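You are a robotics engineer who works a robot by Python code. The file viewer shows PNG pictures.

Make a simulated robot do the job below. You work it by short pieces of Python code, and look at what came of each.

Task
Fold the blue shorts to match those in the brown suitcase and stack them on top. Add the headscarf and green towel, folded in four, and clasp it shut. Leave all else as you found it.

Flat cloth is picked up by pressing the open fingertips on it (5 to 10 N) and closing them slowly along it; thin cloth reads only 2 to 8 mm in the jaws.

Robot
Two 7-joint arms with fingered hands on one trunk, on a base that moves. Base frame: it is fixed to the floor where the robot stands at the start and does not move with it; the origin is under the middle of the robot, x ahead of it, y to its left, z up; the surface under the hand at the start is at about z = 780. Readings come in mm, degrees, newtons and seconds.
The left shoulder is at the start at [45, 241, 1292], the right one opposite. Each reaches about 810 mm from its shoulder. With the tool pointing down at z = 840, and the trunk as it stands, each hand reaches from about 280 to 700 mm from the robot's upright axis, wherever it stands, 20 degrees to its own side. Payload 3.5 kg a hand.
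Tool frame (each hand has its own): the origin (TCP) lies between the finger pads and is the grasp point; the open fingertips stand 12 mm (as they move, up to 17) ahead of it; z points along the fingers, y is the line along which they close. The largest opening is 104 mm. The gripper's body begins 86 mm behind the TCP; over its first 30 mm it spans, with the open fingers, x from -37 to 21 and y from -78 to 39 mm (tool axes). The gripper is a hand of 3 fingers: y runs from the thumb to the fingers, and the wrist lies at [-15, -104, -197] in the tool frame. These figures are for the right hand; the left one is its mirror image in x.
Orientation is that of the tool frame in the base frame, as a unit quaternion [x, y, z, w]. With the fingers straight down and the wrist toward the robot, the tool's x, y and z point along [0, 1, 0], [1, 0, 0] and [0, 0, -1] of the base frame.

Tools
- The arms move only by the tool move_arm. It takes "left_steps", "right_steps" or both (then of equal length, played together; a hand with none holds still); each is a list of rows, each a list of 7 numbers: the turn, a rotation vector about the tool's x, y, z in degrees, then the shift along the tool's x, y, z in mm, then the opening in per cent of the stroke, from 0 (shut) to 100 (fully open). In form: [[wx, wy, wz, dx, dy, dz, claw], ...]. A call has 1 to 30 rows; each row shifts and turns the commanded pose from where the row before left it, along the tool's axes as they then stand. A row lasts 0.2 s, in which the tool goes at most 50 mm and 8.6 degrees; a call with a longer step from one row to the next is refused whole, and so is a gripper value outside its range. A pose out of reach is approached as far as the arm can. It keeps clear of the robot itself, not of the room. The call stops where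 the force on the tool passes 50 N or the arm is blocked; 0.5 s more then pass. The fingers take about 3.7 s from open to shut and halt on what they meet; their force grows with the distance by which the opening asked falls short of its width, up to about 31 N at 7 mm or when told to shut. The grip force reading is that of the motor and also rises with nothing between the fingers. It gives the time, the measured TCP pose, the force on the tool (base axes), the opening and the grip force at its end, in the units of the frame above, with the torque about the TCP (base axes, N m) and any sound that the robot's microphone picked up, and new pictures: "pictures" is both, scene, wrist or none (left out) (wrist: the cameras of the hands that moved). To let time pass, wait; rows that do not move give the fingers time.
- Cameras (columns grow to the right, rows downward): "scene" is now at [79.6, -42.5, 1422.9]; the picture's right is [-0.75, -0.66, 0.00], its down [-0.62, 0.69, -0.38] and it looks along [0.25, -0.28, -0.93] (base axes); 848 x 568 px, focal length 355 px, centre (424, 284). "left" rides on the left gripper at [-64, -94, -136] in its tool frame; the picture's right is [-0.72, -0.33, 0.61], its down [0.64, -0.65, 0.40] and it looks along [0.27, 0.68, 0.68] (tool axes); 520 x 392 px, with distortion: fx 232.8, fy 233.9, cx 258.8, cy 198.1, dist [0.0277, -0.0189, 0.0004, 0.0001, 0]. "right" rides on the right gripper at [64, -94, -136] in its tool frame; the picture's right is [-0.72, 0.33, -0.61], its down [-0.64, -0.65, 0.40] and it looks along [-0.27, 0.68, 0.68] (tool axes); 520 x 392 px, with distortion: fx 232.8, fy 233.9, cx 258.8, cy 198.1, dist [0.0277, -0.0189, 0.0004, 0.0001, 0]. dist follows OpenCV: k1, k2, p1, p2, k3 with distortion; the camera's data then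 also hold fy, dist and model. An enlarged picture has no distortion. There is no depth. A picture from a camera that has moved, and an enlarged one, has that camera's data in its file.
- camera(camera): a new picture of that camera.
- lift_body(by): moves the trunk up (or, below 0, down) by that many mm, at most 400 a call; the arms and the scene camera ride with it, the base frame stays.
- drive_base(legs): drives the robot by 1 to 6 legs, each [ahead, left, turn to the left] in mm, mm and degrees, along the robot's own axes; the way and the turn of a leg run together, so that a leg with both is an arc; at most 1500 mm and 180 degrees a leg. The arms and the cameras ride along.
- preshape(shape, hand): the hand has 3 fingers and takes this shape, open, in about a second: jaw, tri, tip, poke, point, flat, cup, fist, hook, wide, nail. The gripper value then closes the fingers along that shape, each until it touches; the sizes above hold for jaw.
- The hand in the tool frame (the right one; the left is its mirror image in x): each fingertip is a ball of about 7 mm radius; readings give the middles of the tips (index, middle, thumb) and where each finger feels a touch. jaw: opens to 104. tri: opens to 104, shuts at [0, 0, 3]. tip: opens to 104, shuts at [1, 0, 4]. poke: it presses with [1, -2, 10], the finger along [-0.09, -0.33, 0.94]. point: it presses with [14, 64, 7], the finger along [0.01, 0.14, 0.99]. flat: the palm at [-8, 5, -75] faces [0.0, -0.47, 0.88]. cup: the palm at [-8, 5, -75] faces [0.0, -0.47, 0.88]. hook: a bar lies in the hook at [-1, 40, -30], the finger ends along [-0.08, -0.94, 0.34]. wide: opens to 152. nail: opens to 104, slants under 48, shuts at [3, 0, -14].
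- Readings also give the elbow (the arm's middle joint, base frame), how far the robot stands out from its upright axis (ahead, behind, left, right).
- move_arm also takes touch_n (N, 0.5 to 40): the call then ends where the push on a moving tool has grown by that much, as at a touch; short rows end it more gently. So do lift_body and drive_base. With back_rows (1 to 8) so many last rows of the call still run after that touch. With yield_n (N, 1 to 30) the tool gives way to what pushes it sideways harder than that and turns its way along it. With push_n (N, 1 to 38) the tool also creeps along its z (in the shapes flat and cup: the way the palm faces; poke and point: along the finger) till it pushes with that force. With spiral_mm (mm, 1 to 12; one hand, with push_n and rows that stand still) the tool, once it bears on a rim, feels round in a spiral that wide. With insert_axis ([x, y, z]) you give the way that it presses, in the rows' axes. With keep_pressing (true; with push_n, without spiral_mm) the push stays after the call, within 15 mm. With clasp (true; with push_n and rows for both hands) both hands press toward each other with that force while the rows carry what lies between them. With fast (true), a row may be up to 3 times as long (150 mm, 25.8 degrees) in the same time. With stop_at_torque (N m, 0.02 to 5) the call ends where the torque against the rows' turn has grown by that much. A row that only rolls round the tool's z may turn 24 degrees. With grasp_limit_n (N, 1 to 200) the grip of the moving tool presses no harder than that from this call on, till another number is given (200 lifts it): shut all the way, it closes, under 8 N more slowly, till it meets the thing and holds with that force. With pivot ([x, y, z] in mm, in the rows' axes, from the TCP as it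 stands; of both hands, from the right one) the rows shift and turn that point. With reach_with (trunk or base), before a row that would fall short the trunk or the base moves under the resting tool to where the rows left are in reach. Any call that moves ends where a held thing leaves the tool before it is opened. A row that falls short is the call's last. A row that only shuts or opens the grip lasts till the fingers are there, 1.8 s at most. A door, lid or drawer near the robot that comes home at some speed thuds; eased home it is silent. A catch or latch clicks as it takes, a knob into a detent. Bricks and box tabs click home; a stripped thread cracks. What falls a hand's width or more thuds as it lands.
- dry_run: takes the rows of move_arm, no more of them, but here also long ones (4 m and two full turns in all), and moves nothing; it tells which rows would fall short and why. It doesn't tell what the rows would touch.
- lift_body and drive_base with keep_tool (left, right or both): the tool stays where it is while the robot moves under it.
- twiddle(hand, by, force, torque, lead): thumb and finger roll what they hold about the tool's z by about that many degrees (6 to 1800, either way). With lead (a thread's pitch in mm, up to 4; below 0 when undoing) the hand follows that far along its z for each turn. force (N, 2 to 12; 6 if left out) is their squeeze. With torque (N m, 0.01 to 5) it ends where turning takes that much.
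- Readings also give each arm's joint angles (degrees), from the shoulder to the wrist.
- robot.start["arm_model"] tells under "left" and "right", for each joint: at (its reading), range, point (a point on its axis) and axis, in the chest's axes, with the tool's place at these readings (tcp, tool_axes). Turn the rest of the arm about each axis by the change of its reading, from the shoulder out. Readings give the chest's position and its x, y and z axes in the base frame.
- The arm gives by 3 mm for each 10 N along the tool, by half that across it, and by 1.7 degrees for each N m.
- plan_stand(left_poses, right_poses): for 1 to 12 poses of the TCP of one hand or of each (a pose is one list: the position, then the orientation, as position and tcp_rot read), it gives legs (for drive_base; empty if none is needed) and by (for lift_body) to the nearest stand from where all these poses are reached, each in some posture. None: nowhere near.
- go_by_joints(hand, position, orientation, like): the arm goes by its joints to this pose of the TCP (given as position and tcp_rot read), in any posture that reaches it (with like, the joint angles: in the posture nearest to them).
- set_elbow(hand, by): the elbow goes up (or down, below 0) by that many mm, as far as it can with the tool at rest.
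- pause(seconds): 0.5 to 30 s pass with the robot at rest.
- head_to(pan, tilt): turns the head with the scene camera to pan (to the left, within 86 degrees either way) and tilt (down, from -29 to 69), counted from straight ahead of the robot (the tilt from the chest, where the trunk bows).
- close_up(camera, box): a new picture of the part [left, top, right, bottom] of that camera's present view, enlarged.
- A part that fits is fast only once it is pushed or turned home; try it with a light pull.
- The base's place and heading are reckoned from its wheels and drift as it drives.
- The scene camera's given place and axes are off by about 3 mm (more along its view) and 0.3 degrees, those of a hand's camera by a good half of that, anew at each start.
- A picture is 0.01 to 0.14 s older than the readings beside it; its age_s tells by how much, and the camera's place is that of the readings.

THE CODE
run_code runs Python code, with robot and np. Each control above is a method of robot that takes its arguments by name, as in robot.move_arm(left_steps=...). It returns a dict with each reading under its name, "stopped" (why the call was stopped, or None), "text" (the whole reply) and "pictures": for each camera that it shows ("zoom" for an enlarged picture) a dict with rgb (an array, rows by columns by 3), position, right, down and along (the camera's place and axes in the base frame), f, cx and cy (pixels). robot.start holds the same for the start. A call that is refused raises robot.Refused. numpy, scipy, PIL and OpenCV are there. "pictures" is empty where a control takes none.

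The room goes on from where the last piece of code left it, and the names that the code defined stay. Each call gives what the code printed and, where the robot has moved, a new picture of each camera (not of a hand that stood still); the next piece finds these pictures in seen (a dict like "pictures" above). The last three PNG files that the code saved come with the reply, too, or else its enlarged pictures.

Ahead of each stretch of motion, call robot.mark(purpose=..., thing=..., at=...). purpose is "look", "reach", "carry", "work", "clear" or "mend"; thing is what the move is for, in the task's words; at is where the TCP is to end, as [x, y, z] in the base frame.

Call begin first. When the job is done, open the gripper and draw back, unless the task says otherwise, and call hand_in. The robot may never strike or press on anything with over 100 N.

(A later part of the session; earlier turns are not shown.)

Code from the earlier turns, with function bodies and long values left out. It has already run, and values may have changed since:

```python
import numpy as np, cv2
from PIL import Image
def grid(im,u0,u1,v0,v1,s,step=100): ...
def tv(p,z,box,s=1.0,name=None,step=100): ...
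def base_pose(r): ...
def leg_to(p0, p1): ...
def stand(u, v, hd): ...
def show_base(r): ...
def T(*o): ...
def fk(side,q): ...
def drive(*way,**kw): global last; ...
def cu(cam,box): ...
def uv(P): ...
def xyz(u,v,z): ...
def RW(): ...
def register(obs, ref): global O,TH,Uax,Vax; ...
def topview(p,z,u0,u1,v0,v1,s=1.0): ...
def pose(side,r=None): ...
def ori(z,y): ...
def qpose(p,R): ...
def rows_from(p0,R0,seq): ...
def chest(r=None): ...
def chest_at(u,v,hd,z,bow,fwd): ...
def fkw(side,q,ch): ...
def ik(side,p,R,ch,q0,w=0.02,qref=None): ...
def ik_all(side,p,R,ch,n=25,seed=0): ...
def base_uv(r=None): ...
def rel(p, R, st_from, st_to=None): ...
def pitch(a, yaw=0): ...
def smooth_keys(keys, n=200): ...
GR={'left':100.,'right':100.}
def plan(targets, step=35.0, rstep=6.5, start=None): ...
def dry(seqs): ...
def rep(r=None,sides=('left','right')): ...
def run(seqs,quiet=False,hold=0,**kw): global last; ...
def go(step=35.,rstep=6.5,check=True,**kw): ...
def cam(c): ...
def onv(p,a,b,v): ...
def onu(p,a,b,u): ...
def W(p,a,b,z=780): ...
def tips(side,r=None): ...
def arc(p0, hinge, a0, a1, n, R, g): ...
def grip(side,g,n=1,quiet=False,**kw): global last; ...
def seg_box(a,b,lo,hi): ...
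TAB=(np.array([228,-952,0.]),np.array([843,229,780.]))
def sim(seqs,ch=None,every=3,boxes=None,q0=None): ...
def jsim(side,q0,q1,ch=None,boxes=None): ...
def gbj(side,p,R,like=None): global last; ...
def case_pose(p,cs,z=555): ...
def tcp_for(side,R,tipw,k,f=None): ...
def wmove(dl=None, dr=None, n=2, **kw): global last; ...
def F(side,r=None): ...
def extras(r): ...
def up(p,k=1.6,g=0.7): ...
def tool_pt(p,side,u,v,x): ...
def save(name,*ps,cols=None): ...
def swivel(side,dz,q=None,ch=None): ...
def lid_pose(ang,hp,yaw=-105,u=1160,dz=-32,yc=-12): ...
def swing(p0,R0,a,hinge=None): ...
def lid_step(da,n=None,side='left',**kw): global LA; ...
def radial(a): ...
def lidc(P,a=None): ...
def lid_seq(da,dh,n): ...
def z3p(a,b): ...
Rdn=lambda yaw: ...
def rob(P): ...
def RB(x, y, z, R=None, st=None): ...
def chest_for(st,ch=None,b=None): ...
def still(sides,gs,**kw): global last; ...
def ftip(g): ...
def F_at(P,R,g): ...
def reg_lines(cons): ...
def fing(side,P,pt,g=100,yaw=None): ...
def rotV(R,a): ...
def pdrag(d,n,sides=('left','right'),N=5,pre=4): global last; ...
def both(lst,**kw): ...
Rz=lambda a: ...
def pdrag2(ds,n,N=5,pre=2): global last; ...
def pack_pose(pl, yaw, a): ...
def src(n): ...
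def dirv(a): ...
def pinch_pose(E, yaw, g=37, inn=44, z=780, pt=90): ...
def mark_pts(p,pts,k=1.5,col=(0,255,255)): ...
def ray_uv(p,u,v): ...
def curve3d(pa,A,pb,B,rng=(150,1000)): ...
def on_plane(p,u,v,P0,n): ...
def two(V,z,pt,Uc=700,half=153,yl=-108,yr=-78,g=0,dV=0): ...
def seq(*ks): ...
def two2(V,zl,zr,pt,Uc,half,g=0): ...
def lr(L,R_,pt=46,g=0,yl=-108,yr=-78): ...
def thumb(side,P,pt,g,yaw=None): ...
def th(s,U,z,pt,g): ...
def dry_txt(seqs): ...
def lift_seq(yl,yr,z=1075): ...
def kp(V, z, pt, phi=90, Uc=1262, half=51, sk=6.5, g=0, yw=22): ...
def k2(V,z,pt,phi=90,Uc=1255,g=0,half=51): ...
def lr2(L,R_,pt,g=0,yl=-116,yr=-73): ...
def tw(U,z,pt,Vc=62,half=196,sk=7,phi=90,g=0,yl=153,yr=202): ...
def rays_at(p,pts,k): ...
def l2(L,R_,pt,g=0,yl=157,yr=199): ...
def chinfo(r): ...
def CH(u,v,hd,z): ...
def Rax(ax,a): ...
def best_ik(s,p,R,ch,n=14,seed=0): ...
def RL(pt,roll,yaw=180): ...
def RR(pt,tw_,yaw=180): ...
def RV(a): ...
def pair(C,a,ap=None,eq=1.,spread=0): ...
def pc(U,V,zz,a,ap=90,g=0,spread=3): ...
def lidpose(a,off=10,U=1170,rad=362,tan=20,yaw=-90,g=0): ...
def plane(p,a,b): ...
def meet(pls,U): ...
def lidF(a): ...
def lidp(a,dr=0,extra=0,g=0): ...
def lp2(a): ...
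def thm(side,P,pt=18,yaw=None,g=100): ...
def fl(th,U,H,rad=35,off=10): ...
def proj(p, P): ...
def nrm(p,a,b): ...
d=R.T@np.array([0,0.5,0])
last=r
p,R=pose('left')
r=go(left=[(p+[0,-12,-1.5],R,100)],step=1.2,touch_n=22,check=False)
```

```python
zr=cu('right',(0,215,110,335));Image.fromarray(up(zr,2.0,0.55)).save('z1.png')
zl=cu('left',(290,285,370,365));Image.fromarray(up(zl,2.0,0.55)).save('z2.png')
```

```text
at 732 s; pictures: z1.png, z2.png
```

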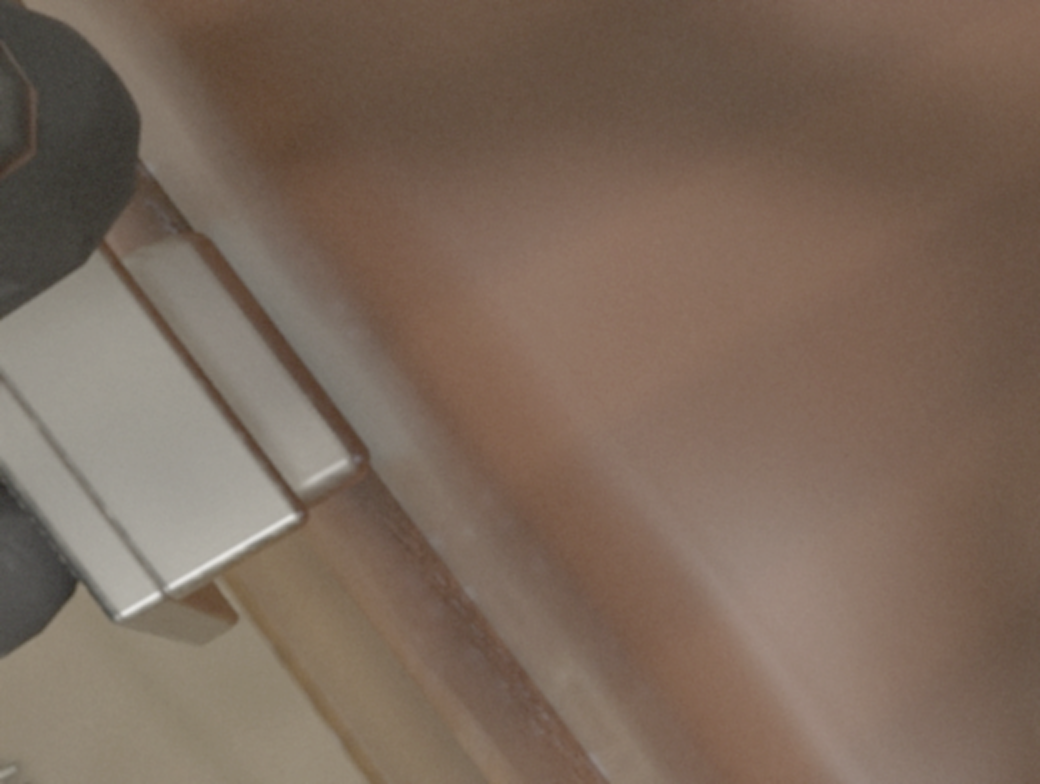

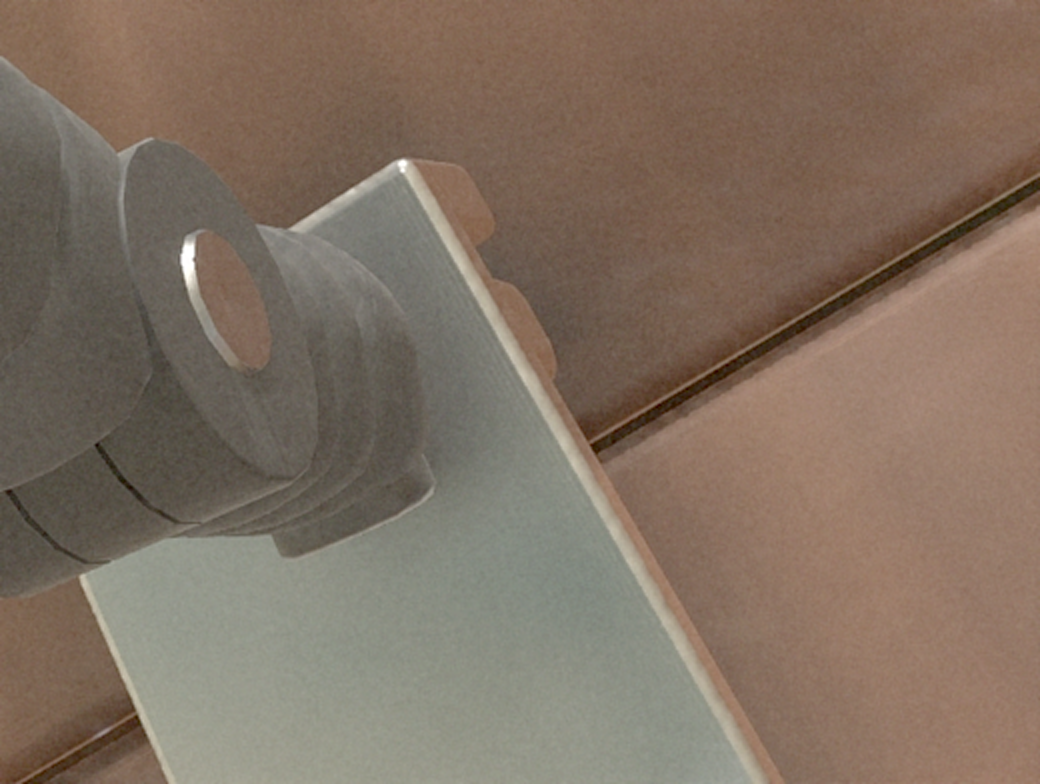

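```python
pl,Rl=pose('left');pr,Rr=pose('right')
robot.mark(purpose='work',thing='suitcase lid (hold it down)',at=list(xyz(1290,-403,548)))
r=go(left=[(pl+[0.5,9,2.5],Rl,100),(pl+[0.5,9.5,2.5],Rl,100)],right=[(pr+[0,0,14],Rr,60),(np.array([1284,-401,598.]),pitch(88,-72),60)],step=12,check=False)
r=robot.preshape(shape='fist',hand='right');last=r;rep(r);print(r['right_fingertips'],r['right_opening'])
```

```text
left p [1340.5 -277.4  568.8] z [-0.11 -0.99 -0.04] y [-0.01 -0.04  1.  ] F [1.5 2.  0.3] open 96.9 grip 0.1 elb [1586.    3.  641.] q [  31.   -1.  -69.   56. -126.  -88.  130.]
right p [1280.6 -400.6  577.8] z [ 0.01 -0.05 -1.  ] y [ 0.31 -0.95  0.05] F [-0.1 -0.7 -0.3] open 61.2 grip 0.0 elb [1035. -103.  720.] q [ 62.  22. -52.  99.  22. -70.  33.]
t 733.5 stopped None {"left joints allow a turn about the tool's z of": [100.0, -20.0], "right joints allow a turn about the tool's z of": [130.0, -110.0], 'stops so far': 1}
left p [1340.5 -277.2  568.4] z [-0.11 -0.99 -0.04] y [-0.01 -0.04  1.  ] F [1.5 1.7 0.5] open 102.9 grip 0.2 elb [1586.    3.  641.] q [  31.   -1.  -69.   56. -126.  -88.  130.]
right p [1280.6 -400.6  577.5] z [ 0.01 -0.05 -1.  ] y [ 0.31 -0.95  0.05] F [-0.3 -0.8 -0.2] open 0.0 grip 0.0 elb [1035. -103.  720.] q [ 62.  22. -52.  99.  22. -70.  33.]
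t 735.2 stopped None {'stops so far': 1}
[[7.8, -3.9, -54.0], [-9.5, -7.3, -54.2], [30.3, 30.7, -21.2]] 0.0
at 735 s; pictures: scene, right, left
```

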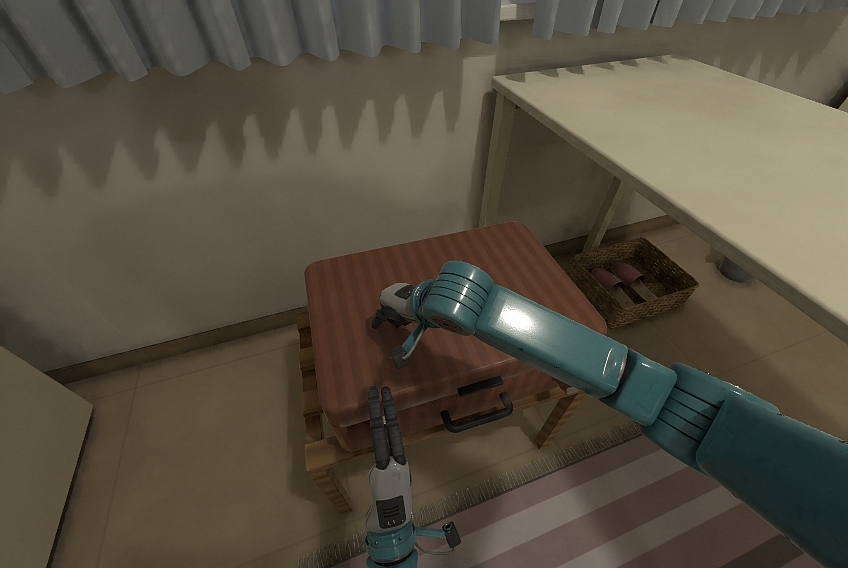

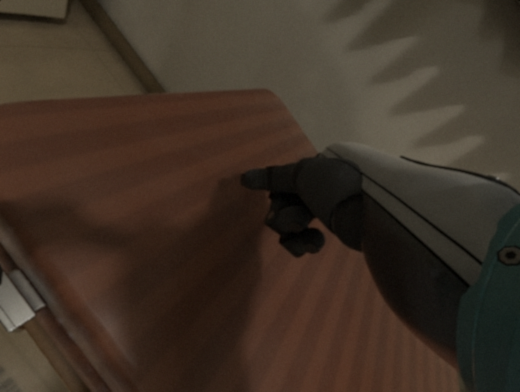

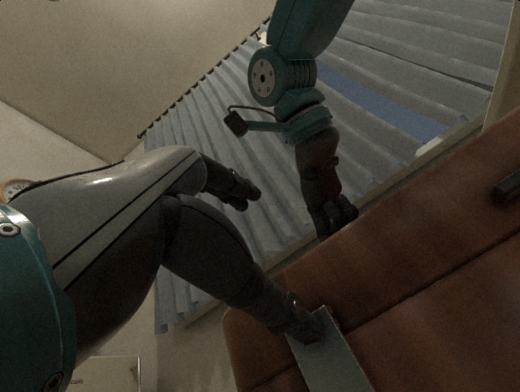

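```python
GR['right']=0
r=go(right=[((1289,-403,556),pitch(86,-72),0),((1289,-403,543),pitch(86,-72),0)],step=4,touch_n=4,check=False)
r=still(['right'],[0]*5,push_n=35,keep_pressing=True);rep(r);print(r['right_fingertips'])
print(tips('left')[2],last['left_fingertips'][2])
```

```text
right p [1289.5 -402.9  548.1] z [ 0.02 -0.06 -1.  ] y [ 0.31 -0.95  0.07] F [ 0.4 -0.1  0.9] open 0.0 grip 0.0 elb [1045.  -95.  710.] q [ 60.  20. -53.  95.  19. -65.  33.]
t 737.9 stopped stopped in row 10 (right hand): the force on the tool changed by as much as was asked; the commanded pose now lies on the row's line, as far along as the tool got {'right_touch': [None, None, [14.6, 16.1, -12.3]], "right joints allow a turn about the tool's z of": [120.0, -110.0], 'stops so far': 1, 'stopped in row 10 (right hand)': "the force on the tool changed by as much as was asked; the commanded pose now lies on the row's line, as far along as the tool got"}
left p [1340.7 -276.   569.1] z [-0.11 -0.99 -0.04] y [-0.01 -0.04  1.  ] F [1.9 1.8 0.9] open 102.9 grip 0.2 elb [1586.    3.  641.] q [  31.   -1.  -69.   55. -126.  -89.  130.]
right p [1291.9 -406.7  544.9] z [ 0.05 -0.08 -1.  ] y [ 0.31 -0.95  0.09] F [-3.8  4.6 30.5] open 0.0 grip 0.0 elb [1046.  -94.  708.] q [ 59.  20. -52.  93.  19. -62.  32.]
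t 739.4 stopped None {'left_mean force': [2.44, 1.0, 0.66], 'right_mean force': [-1.03, 6.56, 22.35], 'right_still pressing with': 35, 'right_touch': [None, None, [17.6, -2.6, -17.9]], "right joints allow a turn about the tool's z of": [120.0, -100.0], 'stops so far': 1}
[[3.4, -4.2, -57.5], [-9.8, -6.7, -56.1], [19.3, 20.9, -22.0]]
[1340.7 -275.5  509.4] [-0.3, -59.7, 1.8]
at 739 s; pictures: scene, right
```

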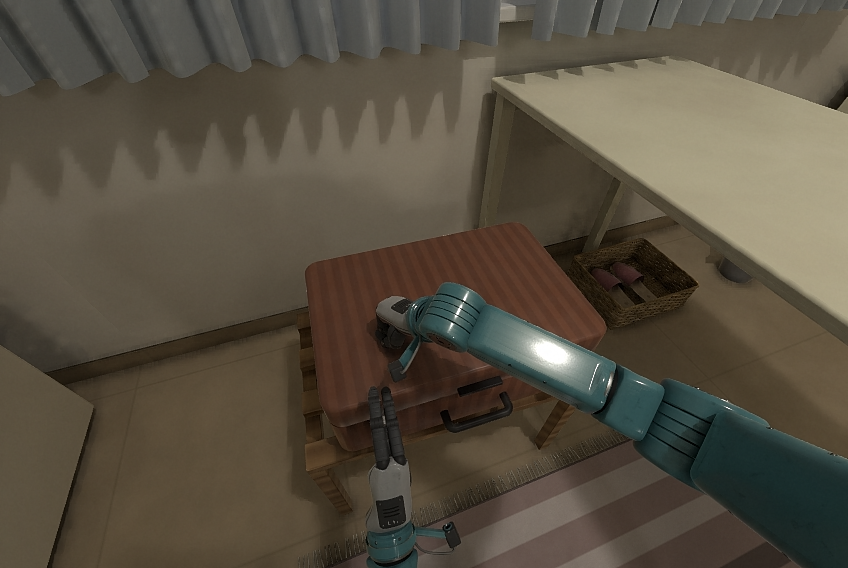

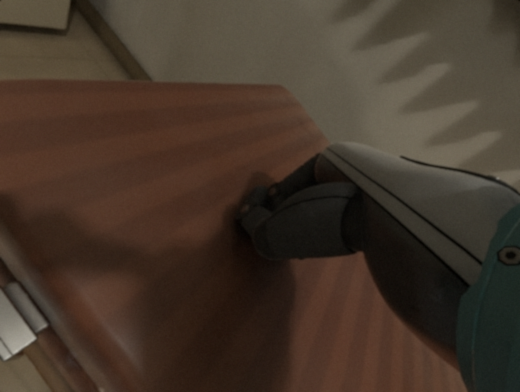

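```python
p,R=pose('left')
robot.mark(purpose='work',thing='left clasp of the suitcase',at=list(xyz(*(p+[0,-18,0]))))
r=go(left=[(p+[-0.5,-18,0.5],R,100)],step=1.4,touch_n=28,check=False)
print(tips('left')[2],last['left_fingertips'][2]);rep(r,('right',));print(last['right_fingertips'])
zr=cu('right',(0,250,110,370));Image.fromarray(up(zr,1.5,0.55)).save('z1.png')
zl=cu('left',(270,270,380,380));Image.fromarray(up(zl,1.5,0.55)).save('z2.png')
```

```text
left p [1339.6 -286.4  567.6] z [-0.11 -0.99 -0.08] y [-0.02 -0.08  1.  ] F [ 4.7 20.   1.7] open 95.1 grip 0.2 elb [1588.    1.  641.] q [  32.   -0.  -68.   57. -124.  -86.  130.]
t 742.5 stopped None {'left_touch': [None, None, [5.5, -64.2, 6.9]], 'right_still pressing with': 35, 'right_touch': [None, None, [16.7, -3.8, -18.6]], "left joints allow a turn about the tool's z of": [100.0, -20.0], 'stops so far': 1}
[1339.6 -282.6  509.1] [-0.8, -58.6, 0.7]
right p [1293.5 -409.6  545.9] z [ 0.05 -0.08 -1.  ] y [ 0.31 -0.95  0.1 ] F [-0.4 -3.2 33.6] open 0.0 grip 0.0 elb [1048.  -95.  708.] q [ 59.  20. -52.  92.  19. -61.  32.]
t 742.5 stopped None {'left_touch': [None, None, [5.5, -64.2, 6.9]], 'right_still pressing with': 35, 'right_touch': [None, None, [16.7, -3.8, -18.6]], "left joints allow a turn about the tool's z of": [100.0, -20.0], 'stops so far': 1}
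[[3.7, -4.6, -58.0], [-9.8, -6.7, -56.1], [19.2, 18.6, -21.4]]
at 743 s; pictures: scene, right, left, z1.png, z2.png
```

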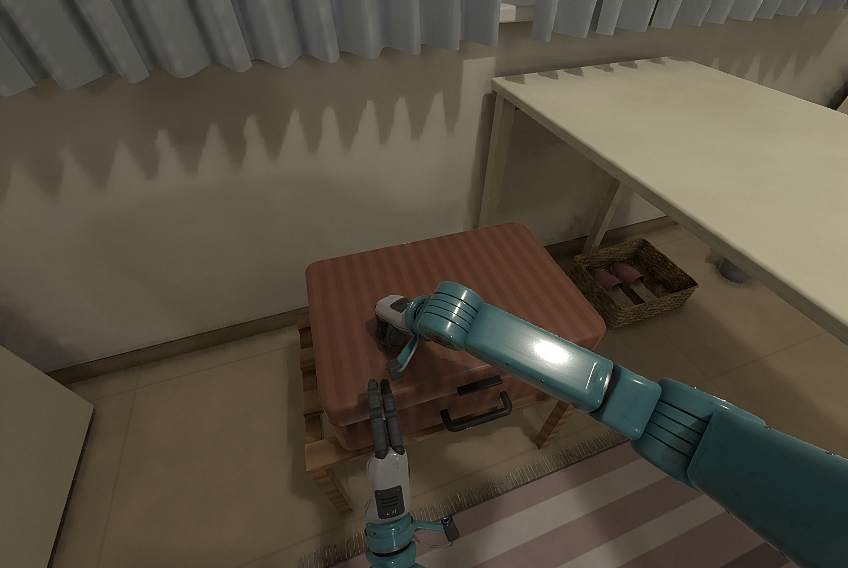

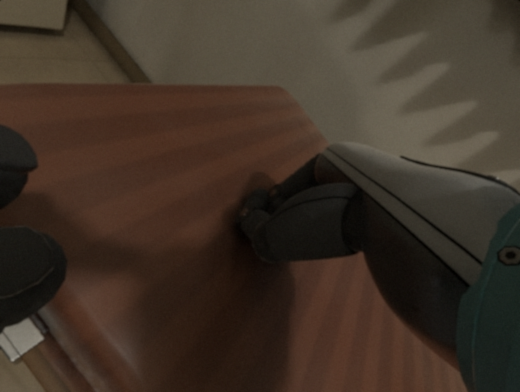

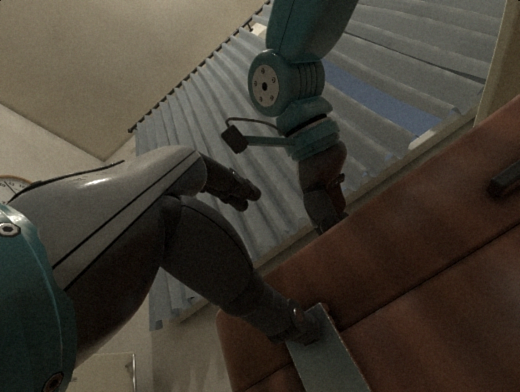

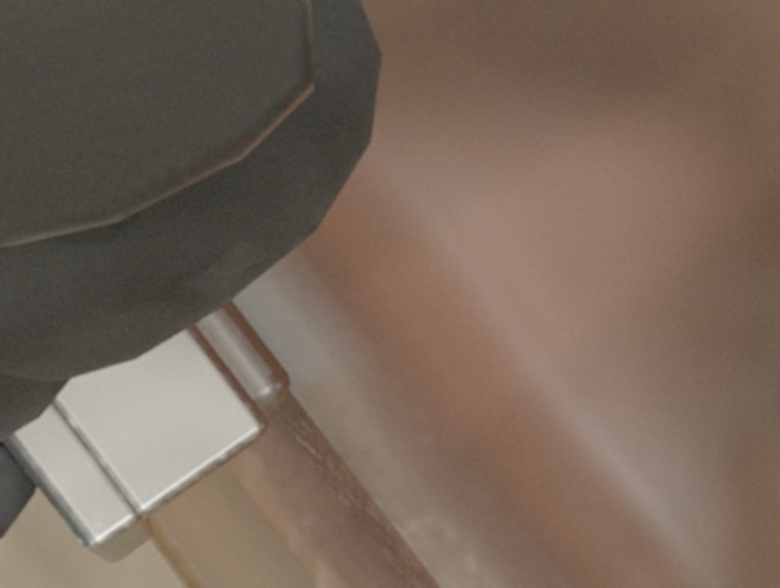

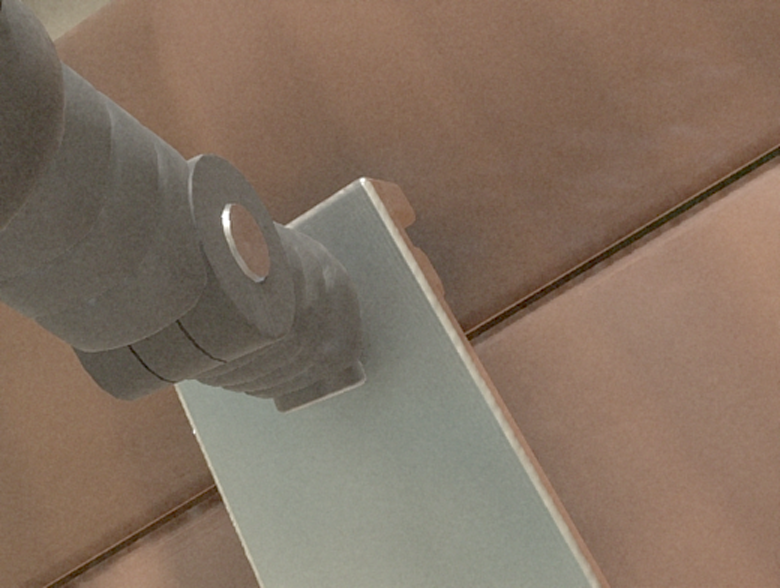

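```python
p,R=pose('left')
robot.mark(purpose='work',thing='left clasp of the suitcase',at=list(xyz(*(p+[0,-7,0]))))
r=go(left=[(p+[0,-7,0.8],R,100)],step=1.2,touch_n=14,check=False)
print(tips('left')[2],last['left_fingertips'][2]);rep(r,('right',));print(last['right_fingertips'])
zr=cu('right',(0,280,110,392));Image.fromarray(up(zr,1.5,0.55)).save('z1.png')
zl=cu('left',(270,270,380,380));Image.fromarray(up(zl,1.5,0.55)).save('z2.png')
```

```text
left p [1339.2 -290.5  567.9] z [-0.11 -0.99 -0.09] y [-0.02 -0.08  1.  ] F [ 6.1 26.1  3. ] open 94.0 grip 0.1 elb [1590.   -8.  642.] q [  34.    0.  -72.   57. -120.  -86.  128.]
t 745.2 stopped None {'left_touch': [None, None, [6.7, -65.8, 7.6]], 'right_still pressing with': 35, 'right_touch': [None, None, [16.7, -3.5, -18.9]], "left joints allow a turn about the tool's z of": [80.0, -20.0], 'stops so far': 1}
[1339.9 -285.2  507.5] [-0.4, -60.6, -0.2]
right p [1292.7 -411.   544.8] z [ 0.05 -0.08 -1.  ] y [ 0.3  -0.95  0.09] F [-1.8 -6.3 33.8] open 0.0 grip 0.0 elb [1049.  -95.  709.] q [ 59.  20. -52.  92.  19. -61.  32.]
t 745.2 stopped None {'left_touch': [None, None, [6.7, -65.8, 7.6]], 'right_still pressing with': 35, 'right_touch': [None, None, [16.7, -3.5, -18.9]], "left joints allow a turn about the tool's z of": [80.0, -20.0], 'stops so far': 1}
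[[3.7, -4.6, -58.0], [-9.8, -6.7, -56.1], [18.8, 20.8, -23.9]]
at 746 s; pictures: scene, left, z1.png, z2.png
```

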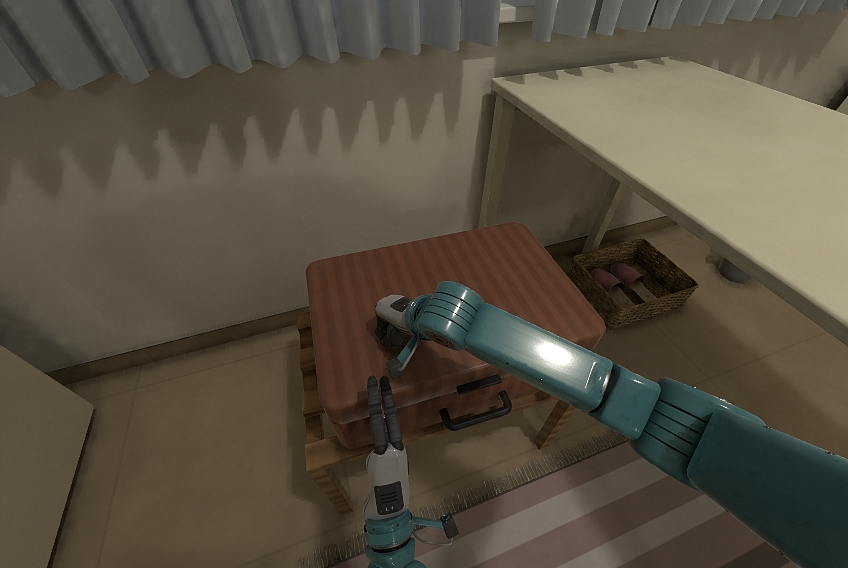

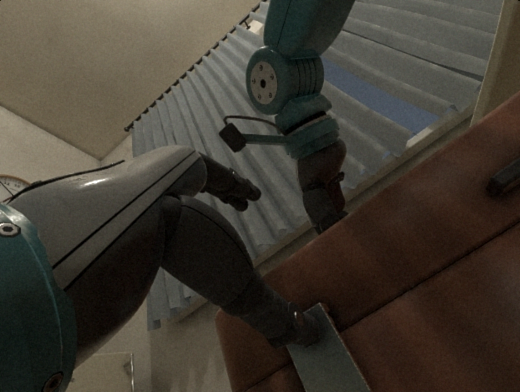

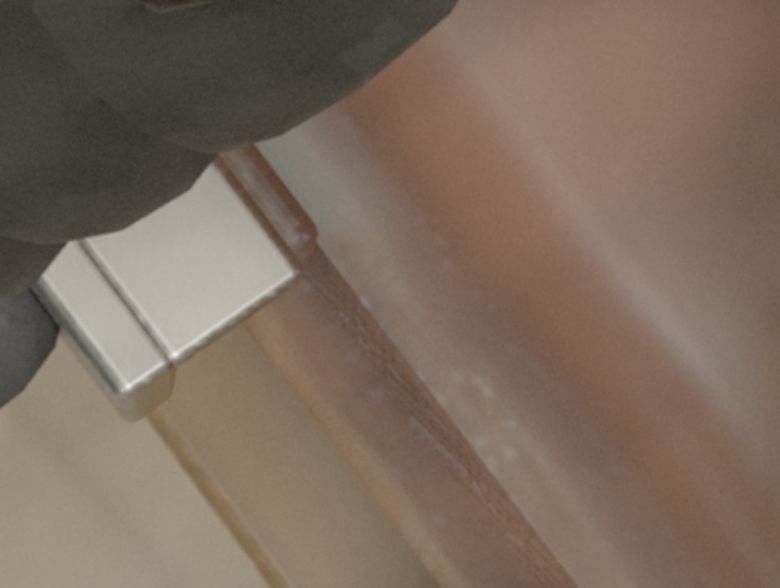

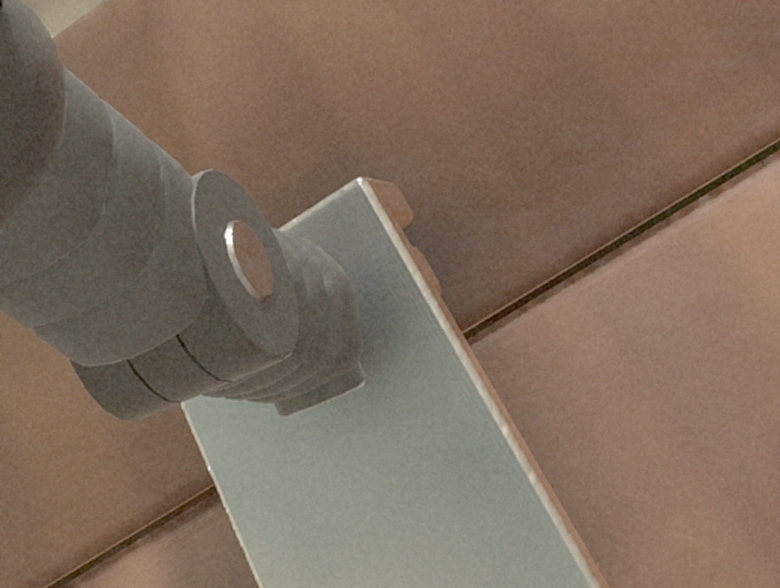

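```python
k=1/1.5
nR=nrm(zl,(366*k,190*k),(592*k,586*k));nL=nrm(zl,(183*k,405*k),(259*k,586*k));nS=nrm(zl,(50*k,586*k),(778*k,146*k))
d=np.cross(nR,nL);d/=np.linalg.norm(d);print('long axis',np.array2string(d*np.sign(d[2]),precision=3))
h=np.array([1,0.0,0])
for n in(nR,nL):
    dd=np.cross(n,h);dd/=np.linalg.norm(dd);dd*=np.sign(dd[2]);print('tilt',np.degrees(np.arctan2(dd[1],dd[2])))
print(last['text'])
```

```text
long axis [ 0.011 -0.05   0.999]
tilt -0.06257453957299766
tilt -1.3571190231172368
t: 745.2
left_position: [1051.8, -805.8, 567.9]
left_tcp_rot: [0.706, -0.211, -0.188, 0.65]
left_ft_force: [17.1, 20.6, 3.0]
left_ft_torque: [1.47, -1.15, -0.04]
left_opening: 94.0
left_grip_force: 0.1
left_shape: jaw
left_fingertips: [[-6.4, 57.3, 3.6], [10.8, 58.1, 4.0], [-0.4, -60.6, -0.2]]
left_touch: [-, -, [6.7, -65.8, 7.6]]
left_joint angles: [33.6, 0.2, -71.7, 57.2, -120.4, -86.3, 128.1]
left_elbow: [1402.0, -665.0, 642.0]
right_position: [956.5, -893.0, 544.8]
right_tcp_rot: [0.996, -0.076, 0.009, 0.048]
right_ft_force: [-4.4, -4.8, 33.8]
right_still pressing with: 35
right_ft_torque: [0.04, -0.65, -0.12]
right_opening: 0.0
right_grip_force: 0.0
right_shape: fist
right_fingertips: [[3.7, -4.6, -58.0], [-9.8, -6.7, -56.1], [18.8, 20.8, -23.9]]
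right_touch: [-, -, [16.7, -3.5, -18.9]]
right_joint angles: [59.2, 19.5, -52.2, 91.6, 18.7, -61.1, 32.3]
right_elbow: [879.0, -502.0, 709.0]
left joints allow a turn about the tool's z of: [80.0, -20.0]
trunk travel left (down, up): [-41.0, 713.0]
robot x, y, heading: [1331.5, -361.7, -120.4]
stands out: [690.0, 240.0, 300.0, 390.0]
chest position: [1256.7, -490.4, 948.0]
chest axes: [[-0.461, -0.7853, -0.4134], [0.8625, -0.5061, -0.0002], [-0.209, -0.3566, 0.9106]]
head pan, tilt: [-14.0, 46.9]
stops so far: 1
at 746 s; pictures: none, as the robot has not moved
```

```python
p,R=pose('left')
robot.mark(purpose='clear',thing='left clasp of the suitcase',at=list(xyz(*(p+[0,40,0]))))
r=go(left=[(p+[0,14,0],R,100),(p+[0,48,0],R,100)],step=10,check=False)
print(r['text'])
zr=cu('right',(0,280,110,392));Image.fromarray(up(zr,1.5,0.55)).save('z1.png')
zl=cu('left',(270,260,400,390));Image.fromarray(up(zl,1.5,0.55)).save('z2.png')
```

```text
left p [1340.1 -254.   568.2] z [-0.11 -0.99 -0.04] y [-0.01 -0.04  1.  ] F [1.6 2.  0.6] open 96.9 grip 0.1 elb [1591.    7.  640.] q [  31.    0.  -74.   57. -124.  -92.  128.]
t 748.3 stopped None {'right_still pressing with': 35, 'right_touch': [None, None, [16.6, -3.3, -18.8]], "left joints allow a turn about the tool's z of": [80.0, -20.0], 'stops so far': 1}
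t: 748.3
left_position: [1068.9, -773.5, 568.2]
left_tcp_rot: [0.691, -0.205, -0.194, 0.666]
left_ft_force: [2.3, 1.1, 0.6]
left_ft_torque: [0.26, -0.23, -0.19]
left_opening: 96.9
left_grip_force: 0.1
left_shape: jaw
left_fingertips: [[-6.4, 57.3, 3.6], [10.8, 58.1, 4.0], [0.5, -60.0, 1.6]]
left_joint angles: [30.8, 0.2, -74.0, 56.9, -123.5, -91.7, 127.5]
left_elbow: [1410.0, -652.0, 640.0]
right_position: [956.2, -892.7, 544.5]
right_tcp_rot: [0.996, -0.074, 0.01, 0.048]
right_ft_force: [-3.7, -0.7, 36.0]
right_still pressing with: 35
right_ft_torque: [-0.05, -0.67, -0.07]
right_opening: 0.0
right_grip_force: 0.1
right_shape: fist
right_fingertips: [[3.7, -4.6, -58.0], [-9.8, -6.7, -56.1], [19.4, 21.6, -24.8]]
right_touch: [-, -, [16.6, -3.3, -18.8]]
right_joint angles: [59.1, 19.7, -52.2, 91.9, 18.9, -61.0, 32.1]
right_elbow: [878.0, -501.0, 709.0]
left joints allow a turn about the tool's z of: [80.0, -20.0]
trunk travel left (down, up): [-41.0, 713.0]
robot x, y, heading: [1331.4, -361.8, -120.4]
stands out: [690.0, 240.0, 300.0, 400.0]
chest position: [1256.2, -491.0, 947.8]
chest axes: [[-0.4607, -0.785, -0.4143], [0.8625, -0.5061, 0.0], [-0.2096, -0.3573, 0.9102]]
head pan, tilt: [-14.0, 46.9]
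stops so far: 1
at 749 s; pictures: scene, left, z1.png, z2.png
```

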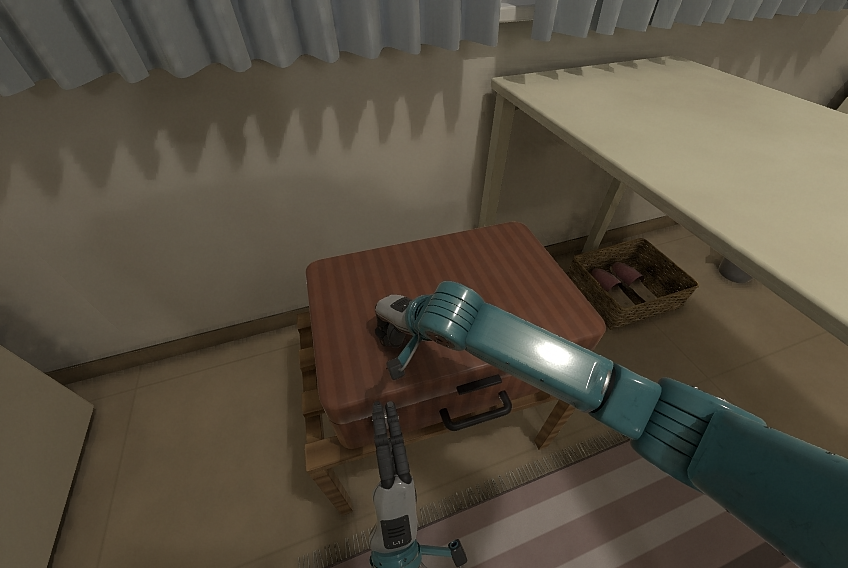

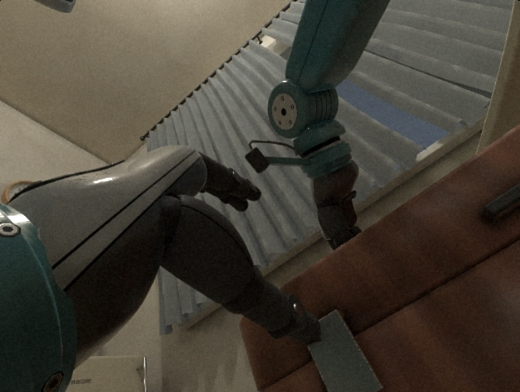

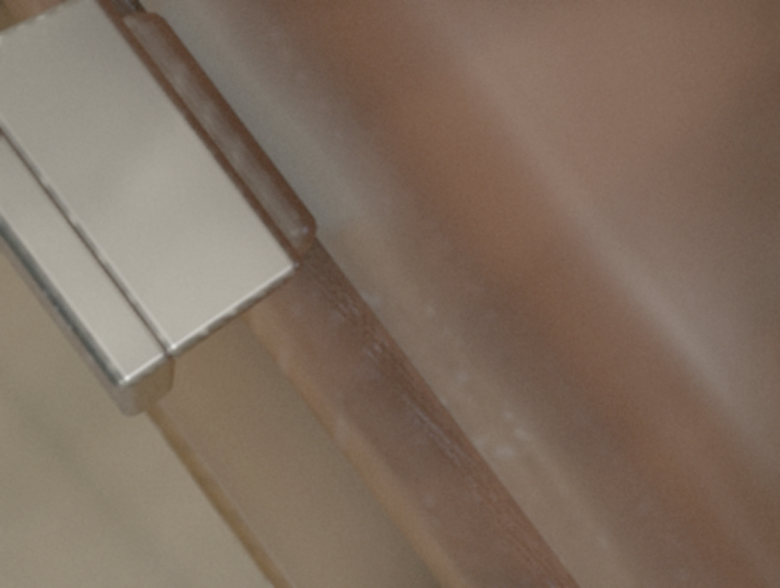

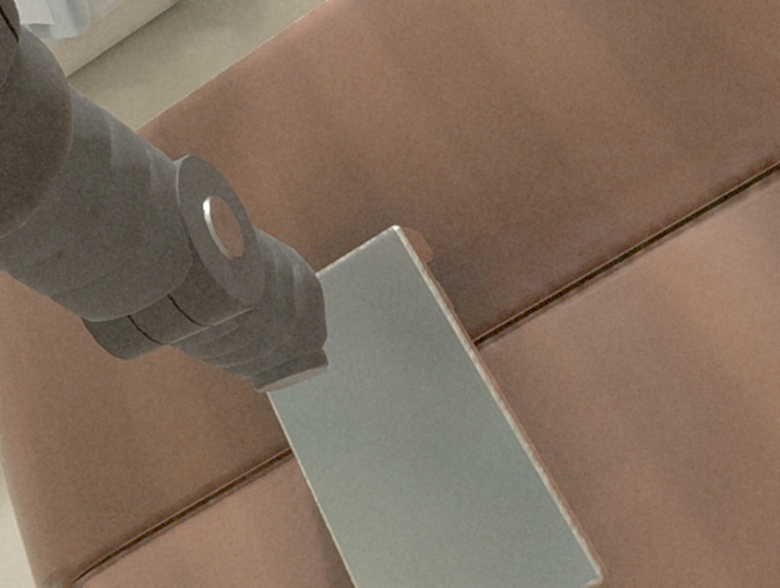

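```python
zs=cu('scene',(480,345,620,439));Image.fromarray(up(zs,1.3,0.6)).save('z1.png')
zl2=cu('left',(400,130,520,290));Image.fromarray(up(zl2,1.5,0.55)).save('z2.png')
print(chinfo if 'chinfo' in globals() else '');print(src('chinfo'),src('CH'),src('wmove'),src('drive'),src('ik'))
print(ray_uv(zs,424,284)[0])
```

```text
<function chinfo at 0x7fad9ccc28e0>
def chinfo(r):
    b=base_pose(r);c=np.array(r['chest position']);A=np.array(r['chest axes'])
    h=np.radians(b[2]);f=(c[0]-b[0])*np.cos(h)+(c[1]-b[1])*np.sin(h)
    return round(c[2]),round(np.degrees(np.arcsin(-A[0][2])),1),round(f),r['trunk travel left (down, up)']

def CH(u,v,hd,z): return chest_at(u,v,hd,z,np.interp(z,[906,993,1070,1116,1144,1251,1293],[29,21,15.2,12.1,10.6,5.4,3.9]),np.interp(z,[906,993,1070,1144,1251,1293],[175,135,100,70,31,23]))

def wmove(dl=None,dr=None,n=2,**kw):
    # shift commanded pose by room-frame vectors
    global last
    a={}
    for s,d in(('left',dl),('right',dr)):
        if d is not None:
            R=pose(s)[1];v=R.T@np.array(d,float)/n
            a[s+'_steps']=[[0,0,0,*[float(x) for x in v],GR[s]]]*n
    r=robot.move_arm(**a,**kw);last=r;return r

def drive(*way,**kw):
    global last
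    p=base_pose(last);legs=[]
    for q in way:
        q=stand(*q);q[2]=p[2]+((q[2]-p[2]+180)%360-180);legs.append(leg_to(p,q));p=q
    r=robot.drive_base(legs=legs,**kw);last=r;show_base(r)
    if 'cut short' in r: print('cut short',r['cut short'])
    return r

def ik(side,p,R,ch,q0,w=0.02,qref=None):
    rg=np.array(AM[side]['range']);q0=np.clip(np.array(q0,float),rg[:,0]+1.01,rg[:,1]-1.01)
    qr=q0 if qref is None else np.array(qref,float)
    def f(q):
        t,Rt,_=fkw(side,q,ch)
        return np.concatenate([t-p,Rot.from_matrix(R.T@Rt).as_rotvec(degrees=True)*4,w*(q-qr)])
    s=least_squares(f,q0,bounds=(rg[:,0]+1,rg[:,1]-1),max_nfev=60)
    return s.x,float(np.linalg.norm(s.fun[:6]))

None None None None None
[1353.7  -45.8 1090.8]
at 752 s; pictures: z1.png, z2.png
```

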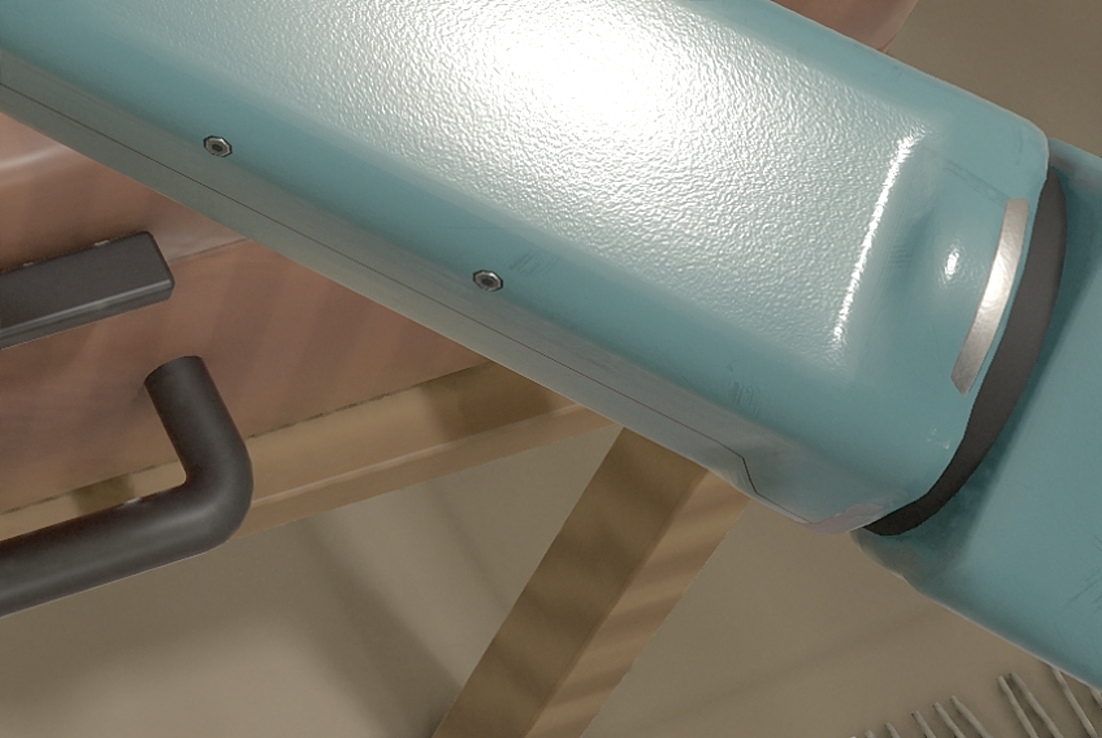

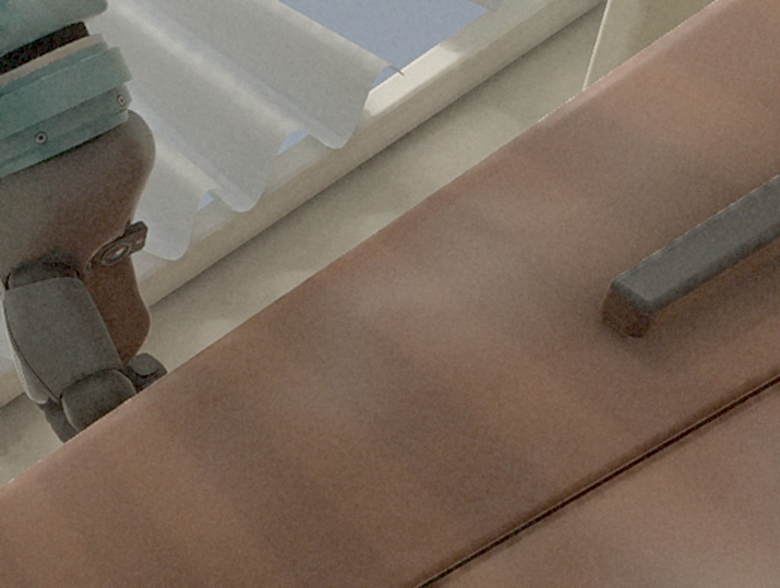

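```python
ch=chest()
qL=np.array(last['left_joint angles']);qR=np.array(last['right_joint angles'])
print('shoulders',fkw('left',qL,ch)[2][1].round(0),fkw('right',qR,ch)[2][1].round(0))
for P in ((1070,-400,547),(1090,-380,547),(1110,-370,547),(1140,-360,547)):
    for pt,yw in ((86,-125),(86,-140),(75,-130),(75,-145),(65,-135)):
        q,e=ik('left',np.array(P,float),pitch(pt,yw),ch,[60,20,-50,60,0,-50,30]);pts=fkw('left',q,ch)[2]
        print(P,pt,yw,'err',round(e,1),q.round(0),'elbow',pts[3].round(0),'wrist',pts[5].round(0))
for pt,yw in((18,-88),(18,-100),(5,-90),(5,-100),(10,-95)):
    for P in((1007,-245,458),(1007,-290,509)):
        p,R,g=thm('right',P,pt=pt,yaw=yw)
        q,e=ik('right',p,R,ch,[25,0,-55,65,-130,-70,130]);pts=fkw('right',q,ch)[2]
        print('R',P,pt,yw,'err',round(e,1),q.round(0),'elbow',pts[3].round(0),'wrist',pts[5].round(0))
print(TAB)
```

```text
shoulders [1621.   48.  940.] [1141.   81.  940.]
(1070, -400, 547) 86 -125 err 58.4 [ 85. -22. -90.  42.  28. -40.  55.] elbow [1465. -176.  807.] wrist [1219. -288.  734.]
(1070, -400, 547) 86 -140 err 53.0 [ 86. -22. -90.  38.  43. -32.  31.] elbow [1465. -179.  812.] wrist [1228. -306.  735.]
(1070, -400, 547) 75 -130 err 38.6 [ 82. -22. -90.  41.  14. -32.  60.] elbow [1466. -168.  794.] wrist [1223. -280.  711.]
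(1070, -400, 547) 75 -145 err 33.5 [ 83. -22. -90.  36.  39. -21.  29.] elbow [1465. -173.  801.] wrist [1236. -306.  712.]
(1070, -400, 547) 65 -135 err 23.9 [ 78. -22. -90.  38.  -4. -23.  71.] elbow [1466. -160.  781.] wrist [1231. -277.  685.]
(1090, -380, 547) 86 -125 err 36.9 [ 84. -22. -90.  44.  28. -44.  55.] elbow [1465. -175.  805.] wrist [1215. -278.  735.]
(1090, -380, 547) 86 -140 err 30.6 [ 86. -22. -90.  40.  43. -35.  32.] elbow [1465. -178.  810.] wrist [1225. -299.  735.]
(1090, -380, 547) 75 -130 err 16.2 [ 81. -22. -90.  43.  14. -36.  60.] elbow [1466. -166.  790.] wrist [1218. -268.  710.]
(1090, -380, 547) 75 -145 err 9.8 [ 83. -22. -90.  37.  39. -24.  29.] elbow [1466. -171.  799.] wrist [1233. -300.  711.]
(1090, -380, 547) 65 -135 err 0.4 [ 75. -22. -85.  40.  -5. -26.  65.] elbow [1467. -152.  771.] wrist [1227. -265.  682.]
(1110, -370, 547) 86 -125 err 19.0 [ 84. -22. -90.  45.  28. -47.  55.] elbow [1465. -174.  804.] wrist [1213. -275.  735.]
(1110, -370, 547) 86 -140 err 12.3 [ 86. -22. -90.  40.  44. -38.  31.] elbow [1465. -178.  810.] wrist [1224. -299.  736.]
(1110, -370, 547) 75 -130 err 0.1 [ 72. -22. -74.  46.   5. -41.  47.] elbow [1468. -147.  765.] wrist [1219. -263.  710.]
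(1110, -370, 547) 75 -145 err 0.0 [ 69. -21. -60.  44.  22. -34.   8.] elbow [1474. -144.  756.] wrist [1243. -295.  710.]
(1110, -370, 547) 65 -135 err 0.0 [ 60. -20. -59.  52. -10. -30.  35.] elbow [1485. -114.  722.] wrist [1247. -255.  682.]
(1140, -360, 547) 86 -125 err 0.0 [ 72. -22. -67.  49.  10. -55.  40.] elbow [1469. -148.  764.] wrist [1220. -272.  736.]
(1140, -360, 547) 86 -140 err 0.0 [ 70. -21. -58.  49.  19. -51.  14.] elbow [1476. -147.  758.] wrist [1240. -296.  736.]
(1140, -360, 547) 75 -130 err 0.0 [ 60. -17. -60.  61.  -3. -47.  34.] elbow [1496. -121.  721.] wrist [1249. -253.  710.]
(1140, -360, 547) 75 -145 err 0.0 [ 66. -13. -63.  59.  21. -39.  13.] elbow [1515. -146.  732.] wrist [1273. -285.  710.]
(1140, -360, 547) 65 -135 err 0.0 [ 56. -12. -60.  65.  -8. -34.  34.] elbow [1521. -110.  701.] wrist [1277. -245.  682.]
R (1007, -245, 458) 18 -88 err 0.0 [  17.   45.  -47.   72. -121.  -73.  167.] elbow [943. 105. 711.] wrist [985. -42. 477.]
R (1007, -290, 509) 18 -88 err 0.0 [  18.   50.  -43.   84. -117.  -64.  162.] elbow [923.  98. 729.] wrist [985. -87. 528.]
R (1007, -245, 458) 18 -100 err 0.0 [  12.   39.  -40.   76. -116.  -72.  155.] elbow [967. 123. 695.] wrist [1027.  -42.  477.]
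R (1007, -290, 509) 18 -100 err 0.0 [  13.   42.  -35.   88. -111.  -62.  148.] elbow [952. 116. 705.] wrist [1027.  -87.  528.]
R (1007, -245, 458) 5 -90 err 0.0 [  26.   38.  -60.   54. -118.  -96.  171.] elbow [974.  70. 687.] wrist [992. -43. 431.]
R (1007, -290, 509) 5 -90 err 0.0 [  22.   42.  -45.   69. -124.  -81.  167.] elbow [955.  84. 700.] wrist [992. -88. 482.]
R (1007, -245, 458) 5 -100 err 0.0 [  19.   32.  -43.   58. -124.  -90.  164.] elbow [999.  96. 672.] wrist [1027.  -43.  431.]
R (1007, -290, 509) 5 -100 err 0.0 [  19.   37.  -40.   73. -121.  -79.  157.] elbow [974.  95. 687.] wrist [1027.  -88.  482.]
R (1007, -245, 458) 10 -95 err 0.0 [  17.   37.  -45.   64. -123.  -83.  165.] elbow [975. 103. 687.] wrist [1010.  -41.  449.]
R (1007, -290, 509) 10 -95 err 0.0 [  18.   42.  -41.   78. -119.  -73.  159.] elbow [953.  99. 703.] wrist [1010.  -86.  500.]
(array([ 228., -952.,    0.]), array([843., 229., 780.]))
at 752 s; pictures: none, as the robot has not moved
```

```python
RF=pitch(72,-138)
pl,Rl=pose('left');pr,Rr=pose('right')
pre=thm('right',(1007,-205,462),pt=18,yaw=-98)
keysR=[(pr+[0,0,50],Rr,0),((1200,-330,640),pitch(68,-80),0),((1070,-230,630),pitch(42,-92),0),(pre[0]+[5,0,50],pitch(24,-97),0),(pre[0],pre[1],0)]
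keysL=[(pl+[0,5,10],Rl,0),((1345,-240,610),pitch(20,-104),0),((1300,-270,630),pitch(42,-118),0),((1190,-335,615),pitch(64,-133),0),((1125,-365,575),RF,0)]
sq=plan({'left':keysL,'right':keysR},35,6.5)
print(len(sq['left']));sim(sq,every=2);dry(sq)
for i in range(0,len(sq['left']),2):
    pL,RL,_=sq['left'][i];pR,RR,_=sq['right'][i]
    A=[pL+RL@np.array(v) for v in((0,0,0),(0,40,-60),(-64,-94,-136),(15,-104,-197))];B=[pR+RR@np.array(v) for v in((0,0,0),(0,40,-60),(64,-94,-136),(-15,-104,-197))]
    print(i,round(min(np.linalg.norm(a-b) for a in A for b in B)),'thumbR',(pR+RR@np.array([0,-60,9.])).round(0))
```

```text
17
left 0 q [  30.    1.  -74.   60. -124.  -91.  126.] err 0.0 elbow [1597.   11.  640.] clear 530
left 2 q [  27.    9.  -74.   78. -119.  -80.  118.] err 0.0 elbow [1637.   23.  638.] clear 541
left 4 q [  25.   15.  -73.   95. -110.  -68.  108.] err 0.0 elbow [1672.   35.  641.] clear 555
left 6 q [ 25.  17. -70. 106. -96. -57.  96.] err 0.0 elbow [1683.   33.  644.] clear 555
left 8 q [ 28.  17. -68. 113. -74. -50.  79.] err 0.0 elbow [1684.   15.  645.] clear 551
left 10 q [ 37.  15. -68. 115. -48. -52.  63.] err 0.0 elbow [1669.  -33.  652.] clear 532
left 12 q [ 51.   8. -69. 106. -22. -54.  52.] err 0.0 elbow [1628.  -98.  674.] clear 487
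left 14 q [ 63.  -0. -70.  89.  -2. -52.  44.] err 0.0 elbow [1579. -146.  710.] clear 435
left 16 q [ 71. -13. -71.  62.  11. -42.  36.] err 0.0 elbow [1511. -160.  748.] clear 378
left min clear 378 max err 0.0 min margin 10 q end [ 71. -13. -71.  62.  11. -42.  36.] elbow [1511. -160.  748.]
right 0 q [ 61.  20. -51.  96.  21. -66.  32.] err 0.0 elbow [1044. -102.  718.] clear 201
right 2 q [ 55.  29. -48. 113.  15. -69.  38.] err 0.0 elbow [1002.  -65.  713.] clear 159
right 4 q [ 43.  40. -42. 129.   5. -66.  45.] err 0.0 elbow [956.  -3. 715.] clear 113
right 6 q [ 22.  50. -33. 137. -15. -54.  58.] err 0.0 elbow [921.  82. 731.] clear 78
right 8 q [ -7.  48. -15. 137. -45. -38.  78.] err 0.0 elbow [927. 179. 749.] clear 84
right 10 q [-20.  42.  -6. 129. -87. -31. 115.] err 0.0 elbow [953. 234. 757.] clear 110
right 12 q [ -16.   45.  -14.  115. -109.  -46.  139.] err 0.0 elbow [943. 215. 753.] clear 100
right 14 q [  -8.   42.  -21.   98. -120.  -59.  152.] err 0.0 elbow [954. 196. 731.] clear 111
right 16 q [   1.   36.  -27.   80. -128.  -69.  161.] err 0.0 elbow [979. 170. 699.] clear 136
right min clear 73 max err 0.0 min margin 6 q end [   1.   36.  -27.   80. -128.  -69.  161.] elbow [979. 170. 699.]
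DRY: every row is in reach
0 136 thumbR [1274. -355.  563.]
2 121 thumbR [1242. -325.  591.]
4 127 thumbR [1199. -286.  606.]
6 157 thumbR [1152. -250.  598.]
8 163 thumbR [1103. -217.  586.]
10 183 thumbR [1061. -198.  568.]
12 208 thumbR [1034. -202.  535.]
14 212 thumbR [1011. -207.  502.]
16 195 thumbR [1006. -212.  460.]
at 754 s; pictures: scene
```

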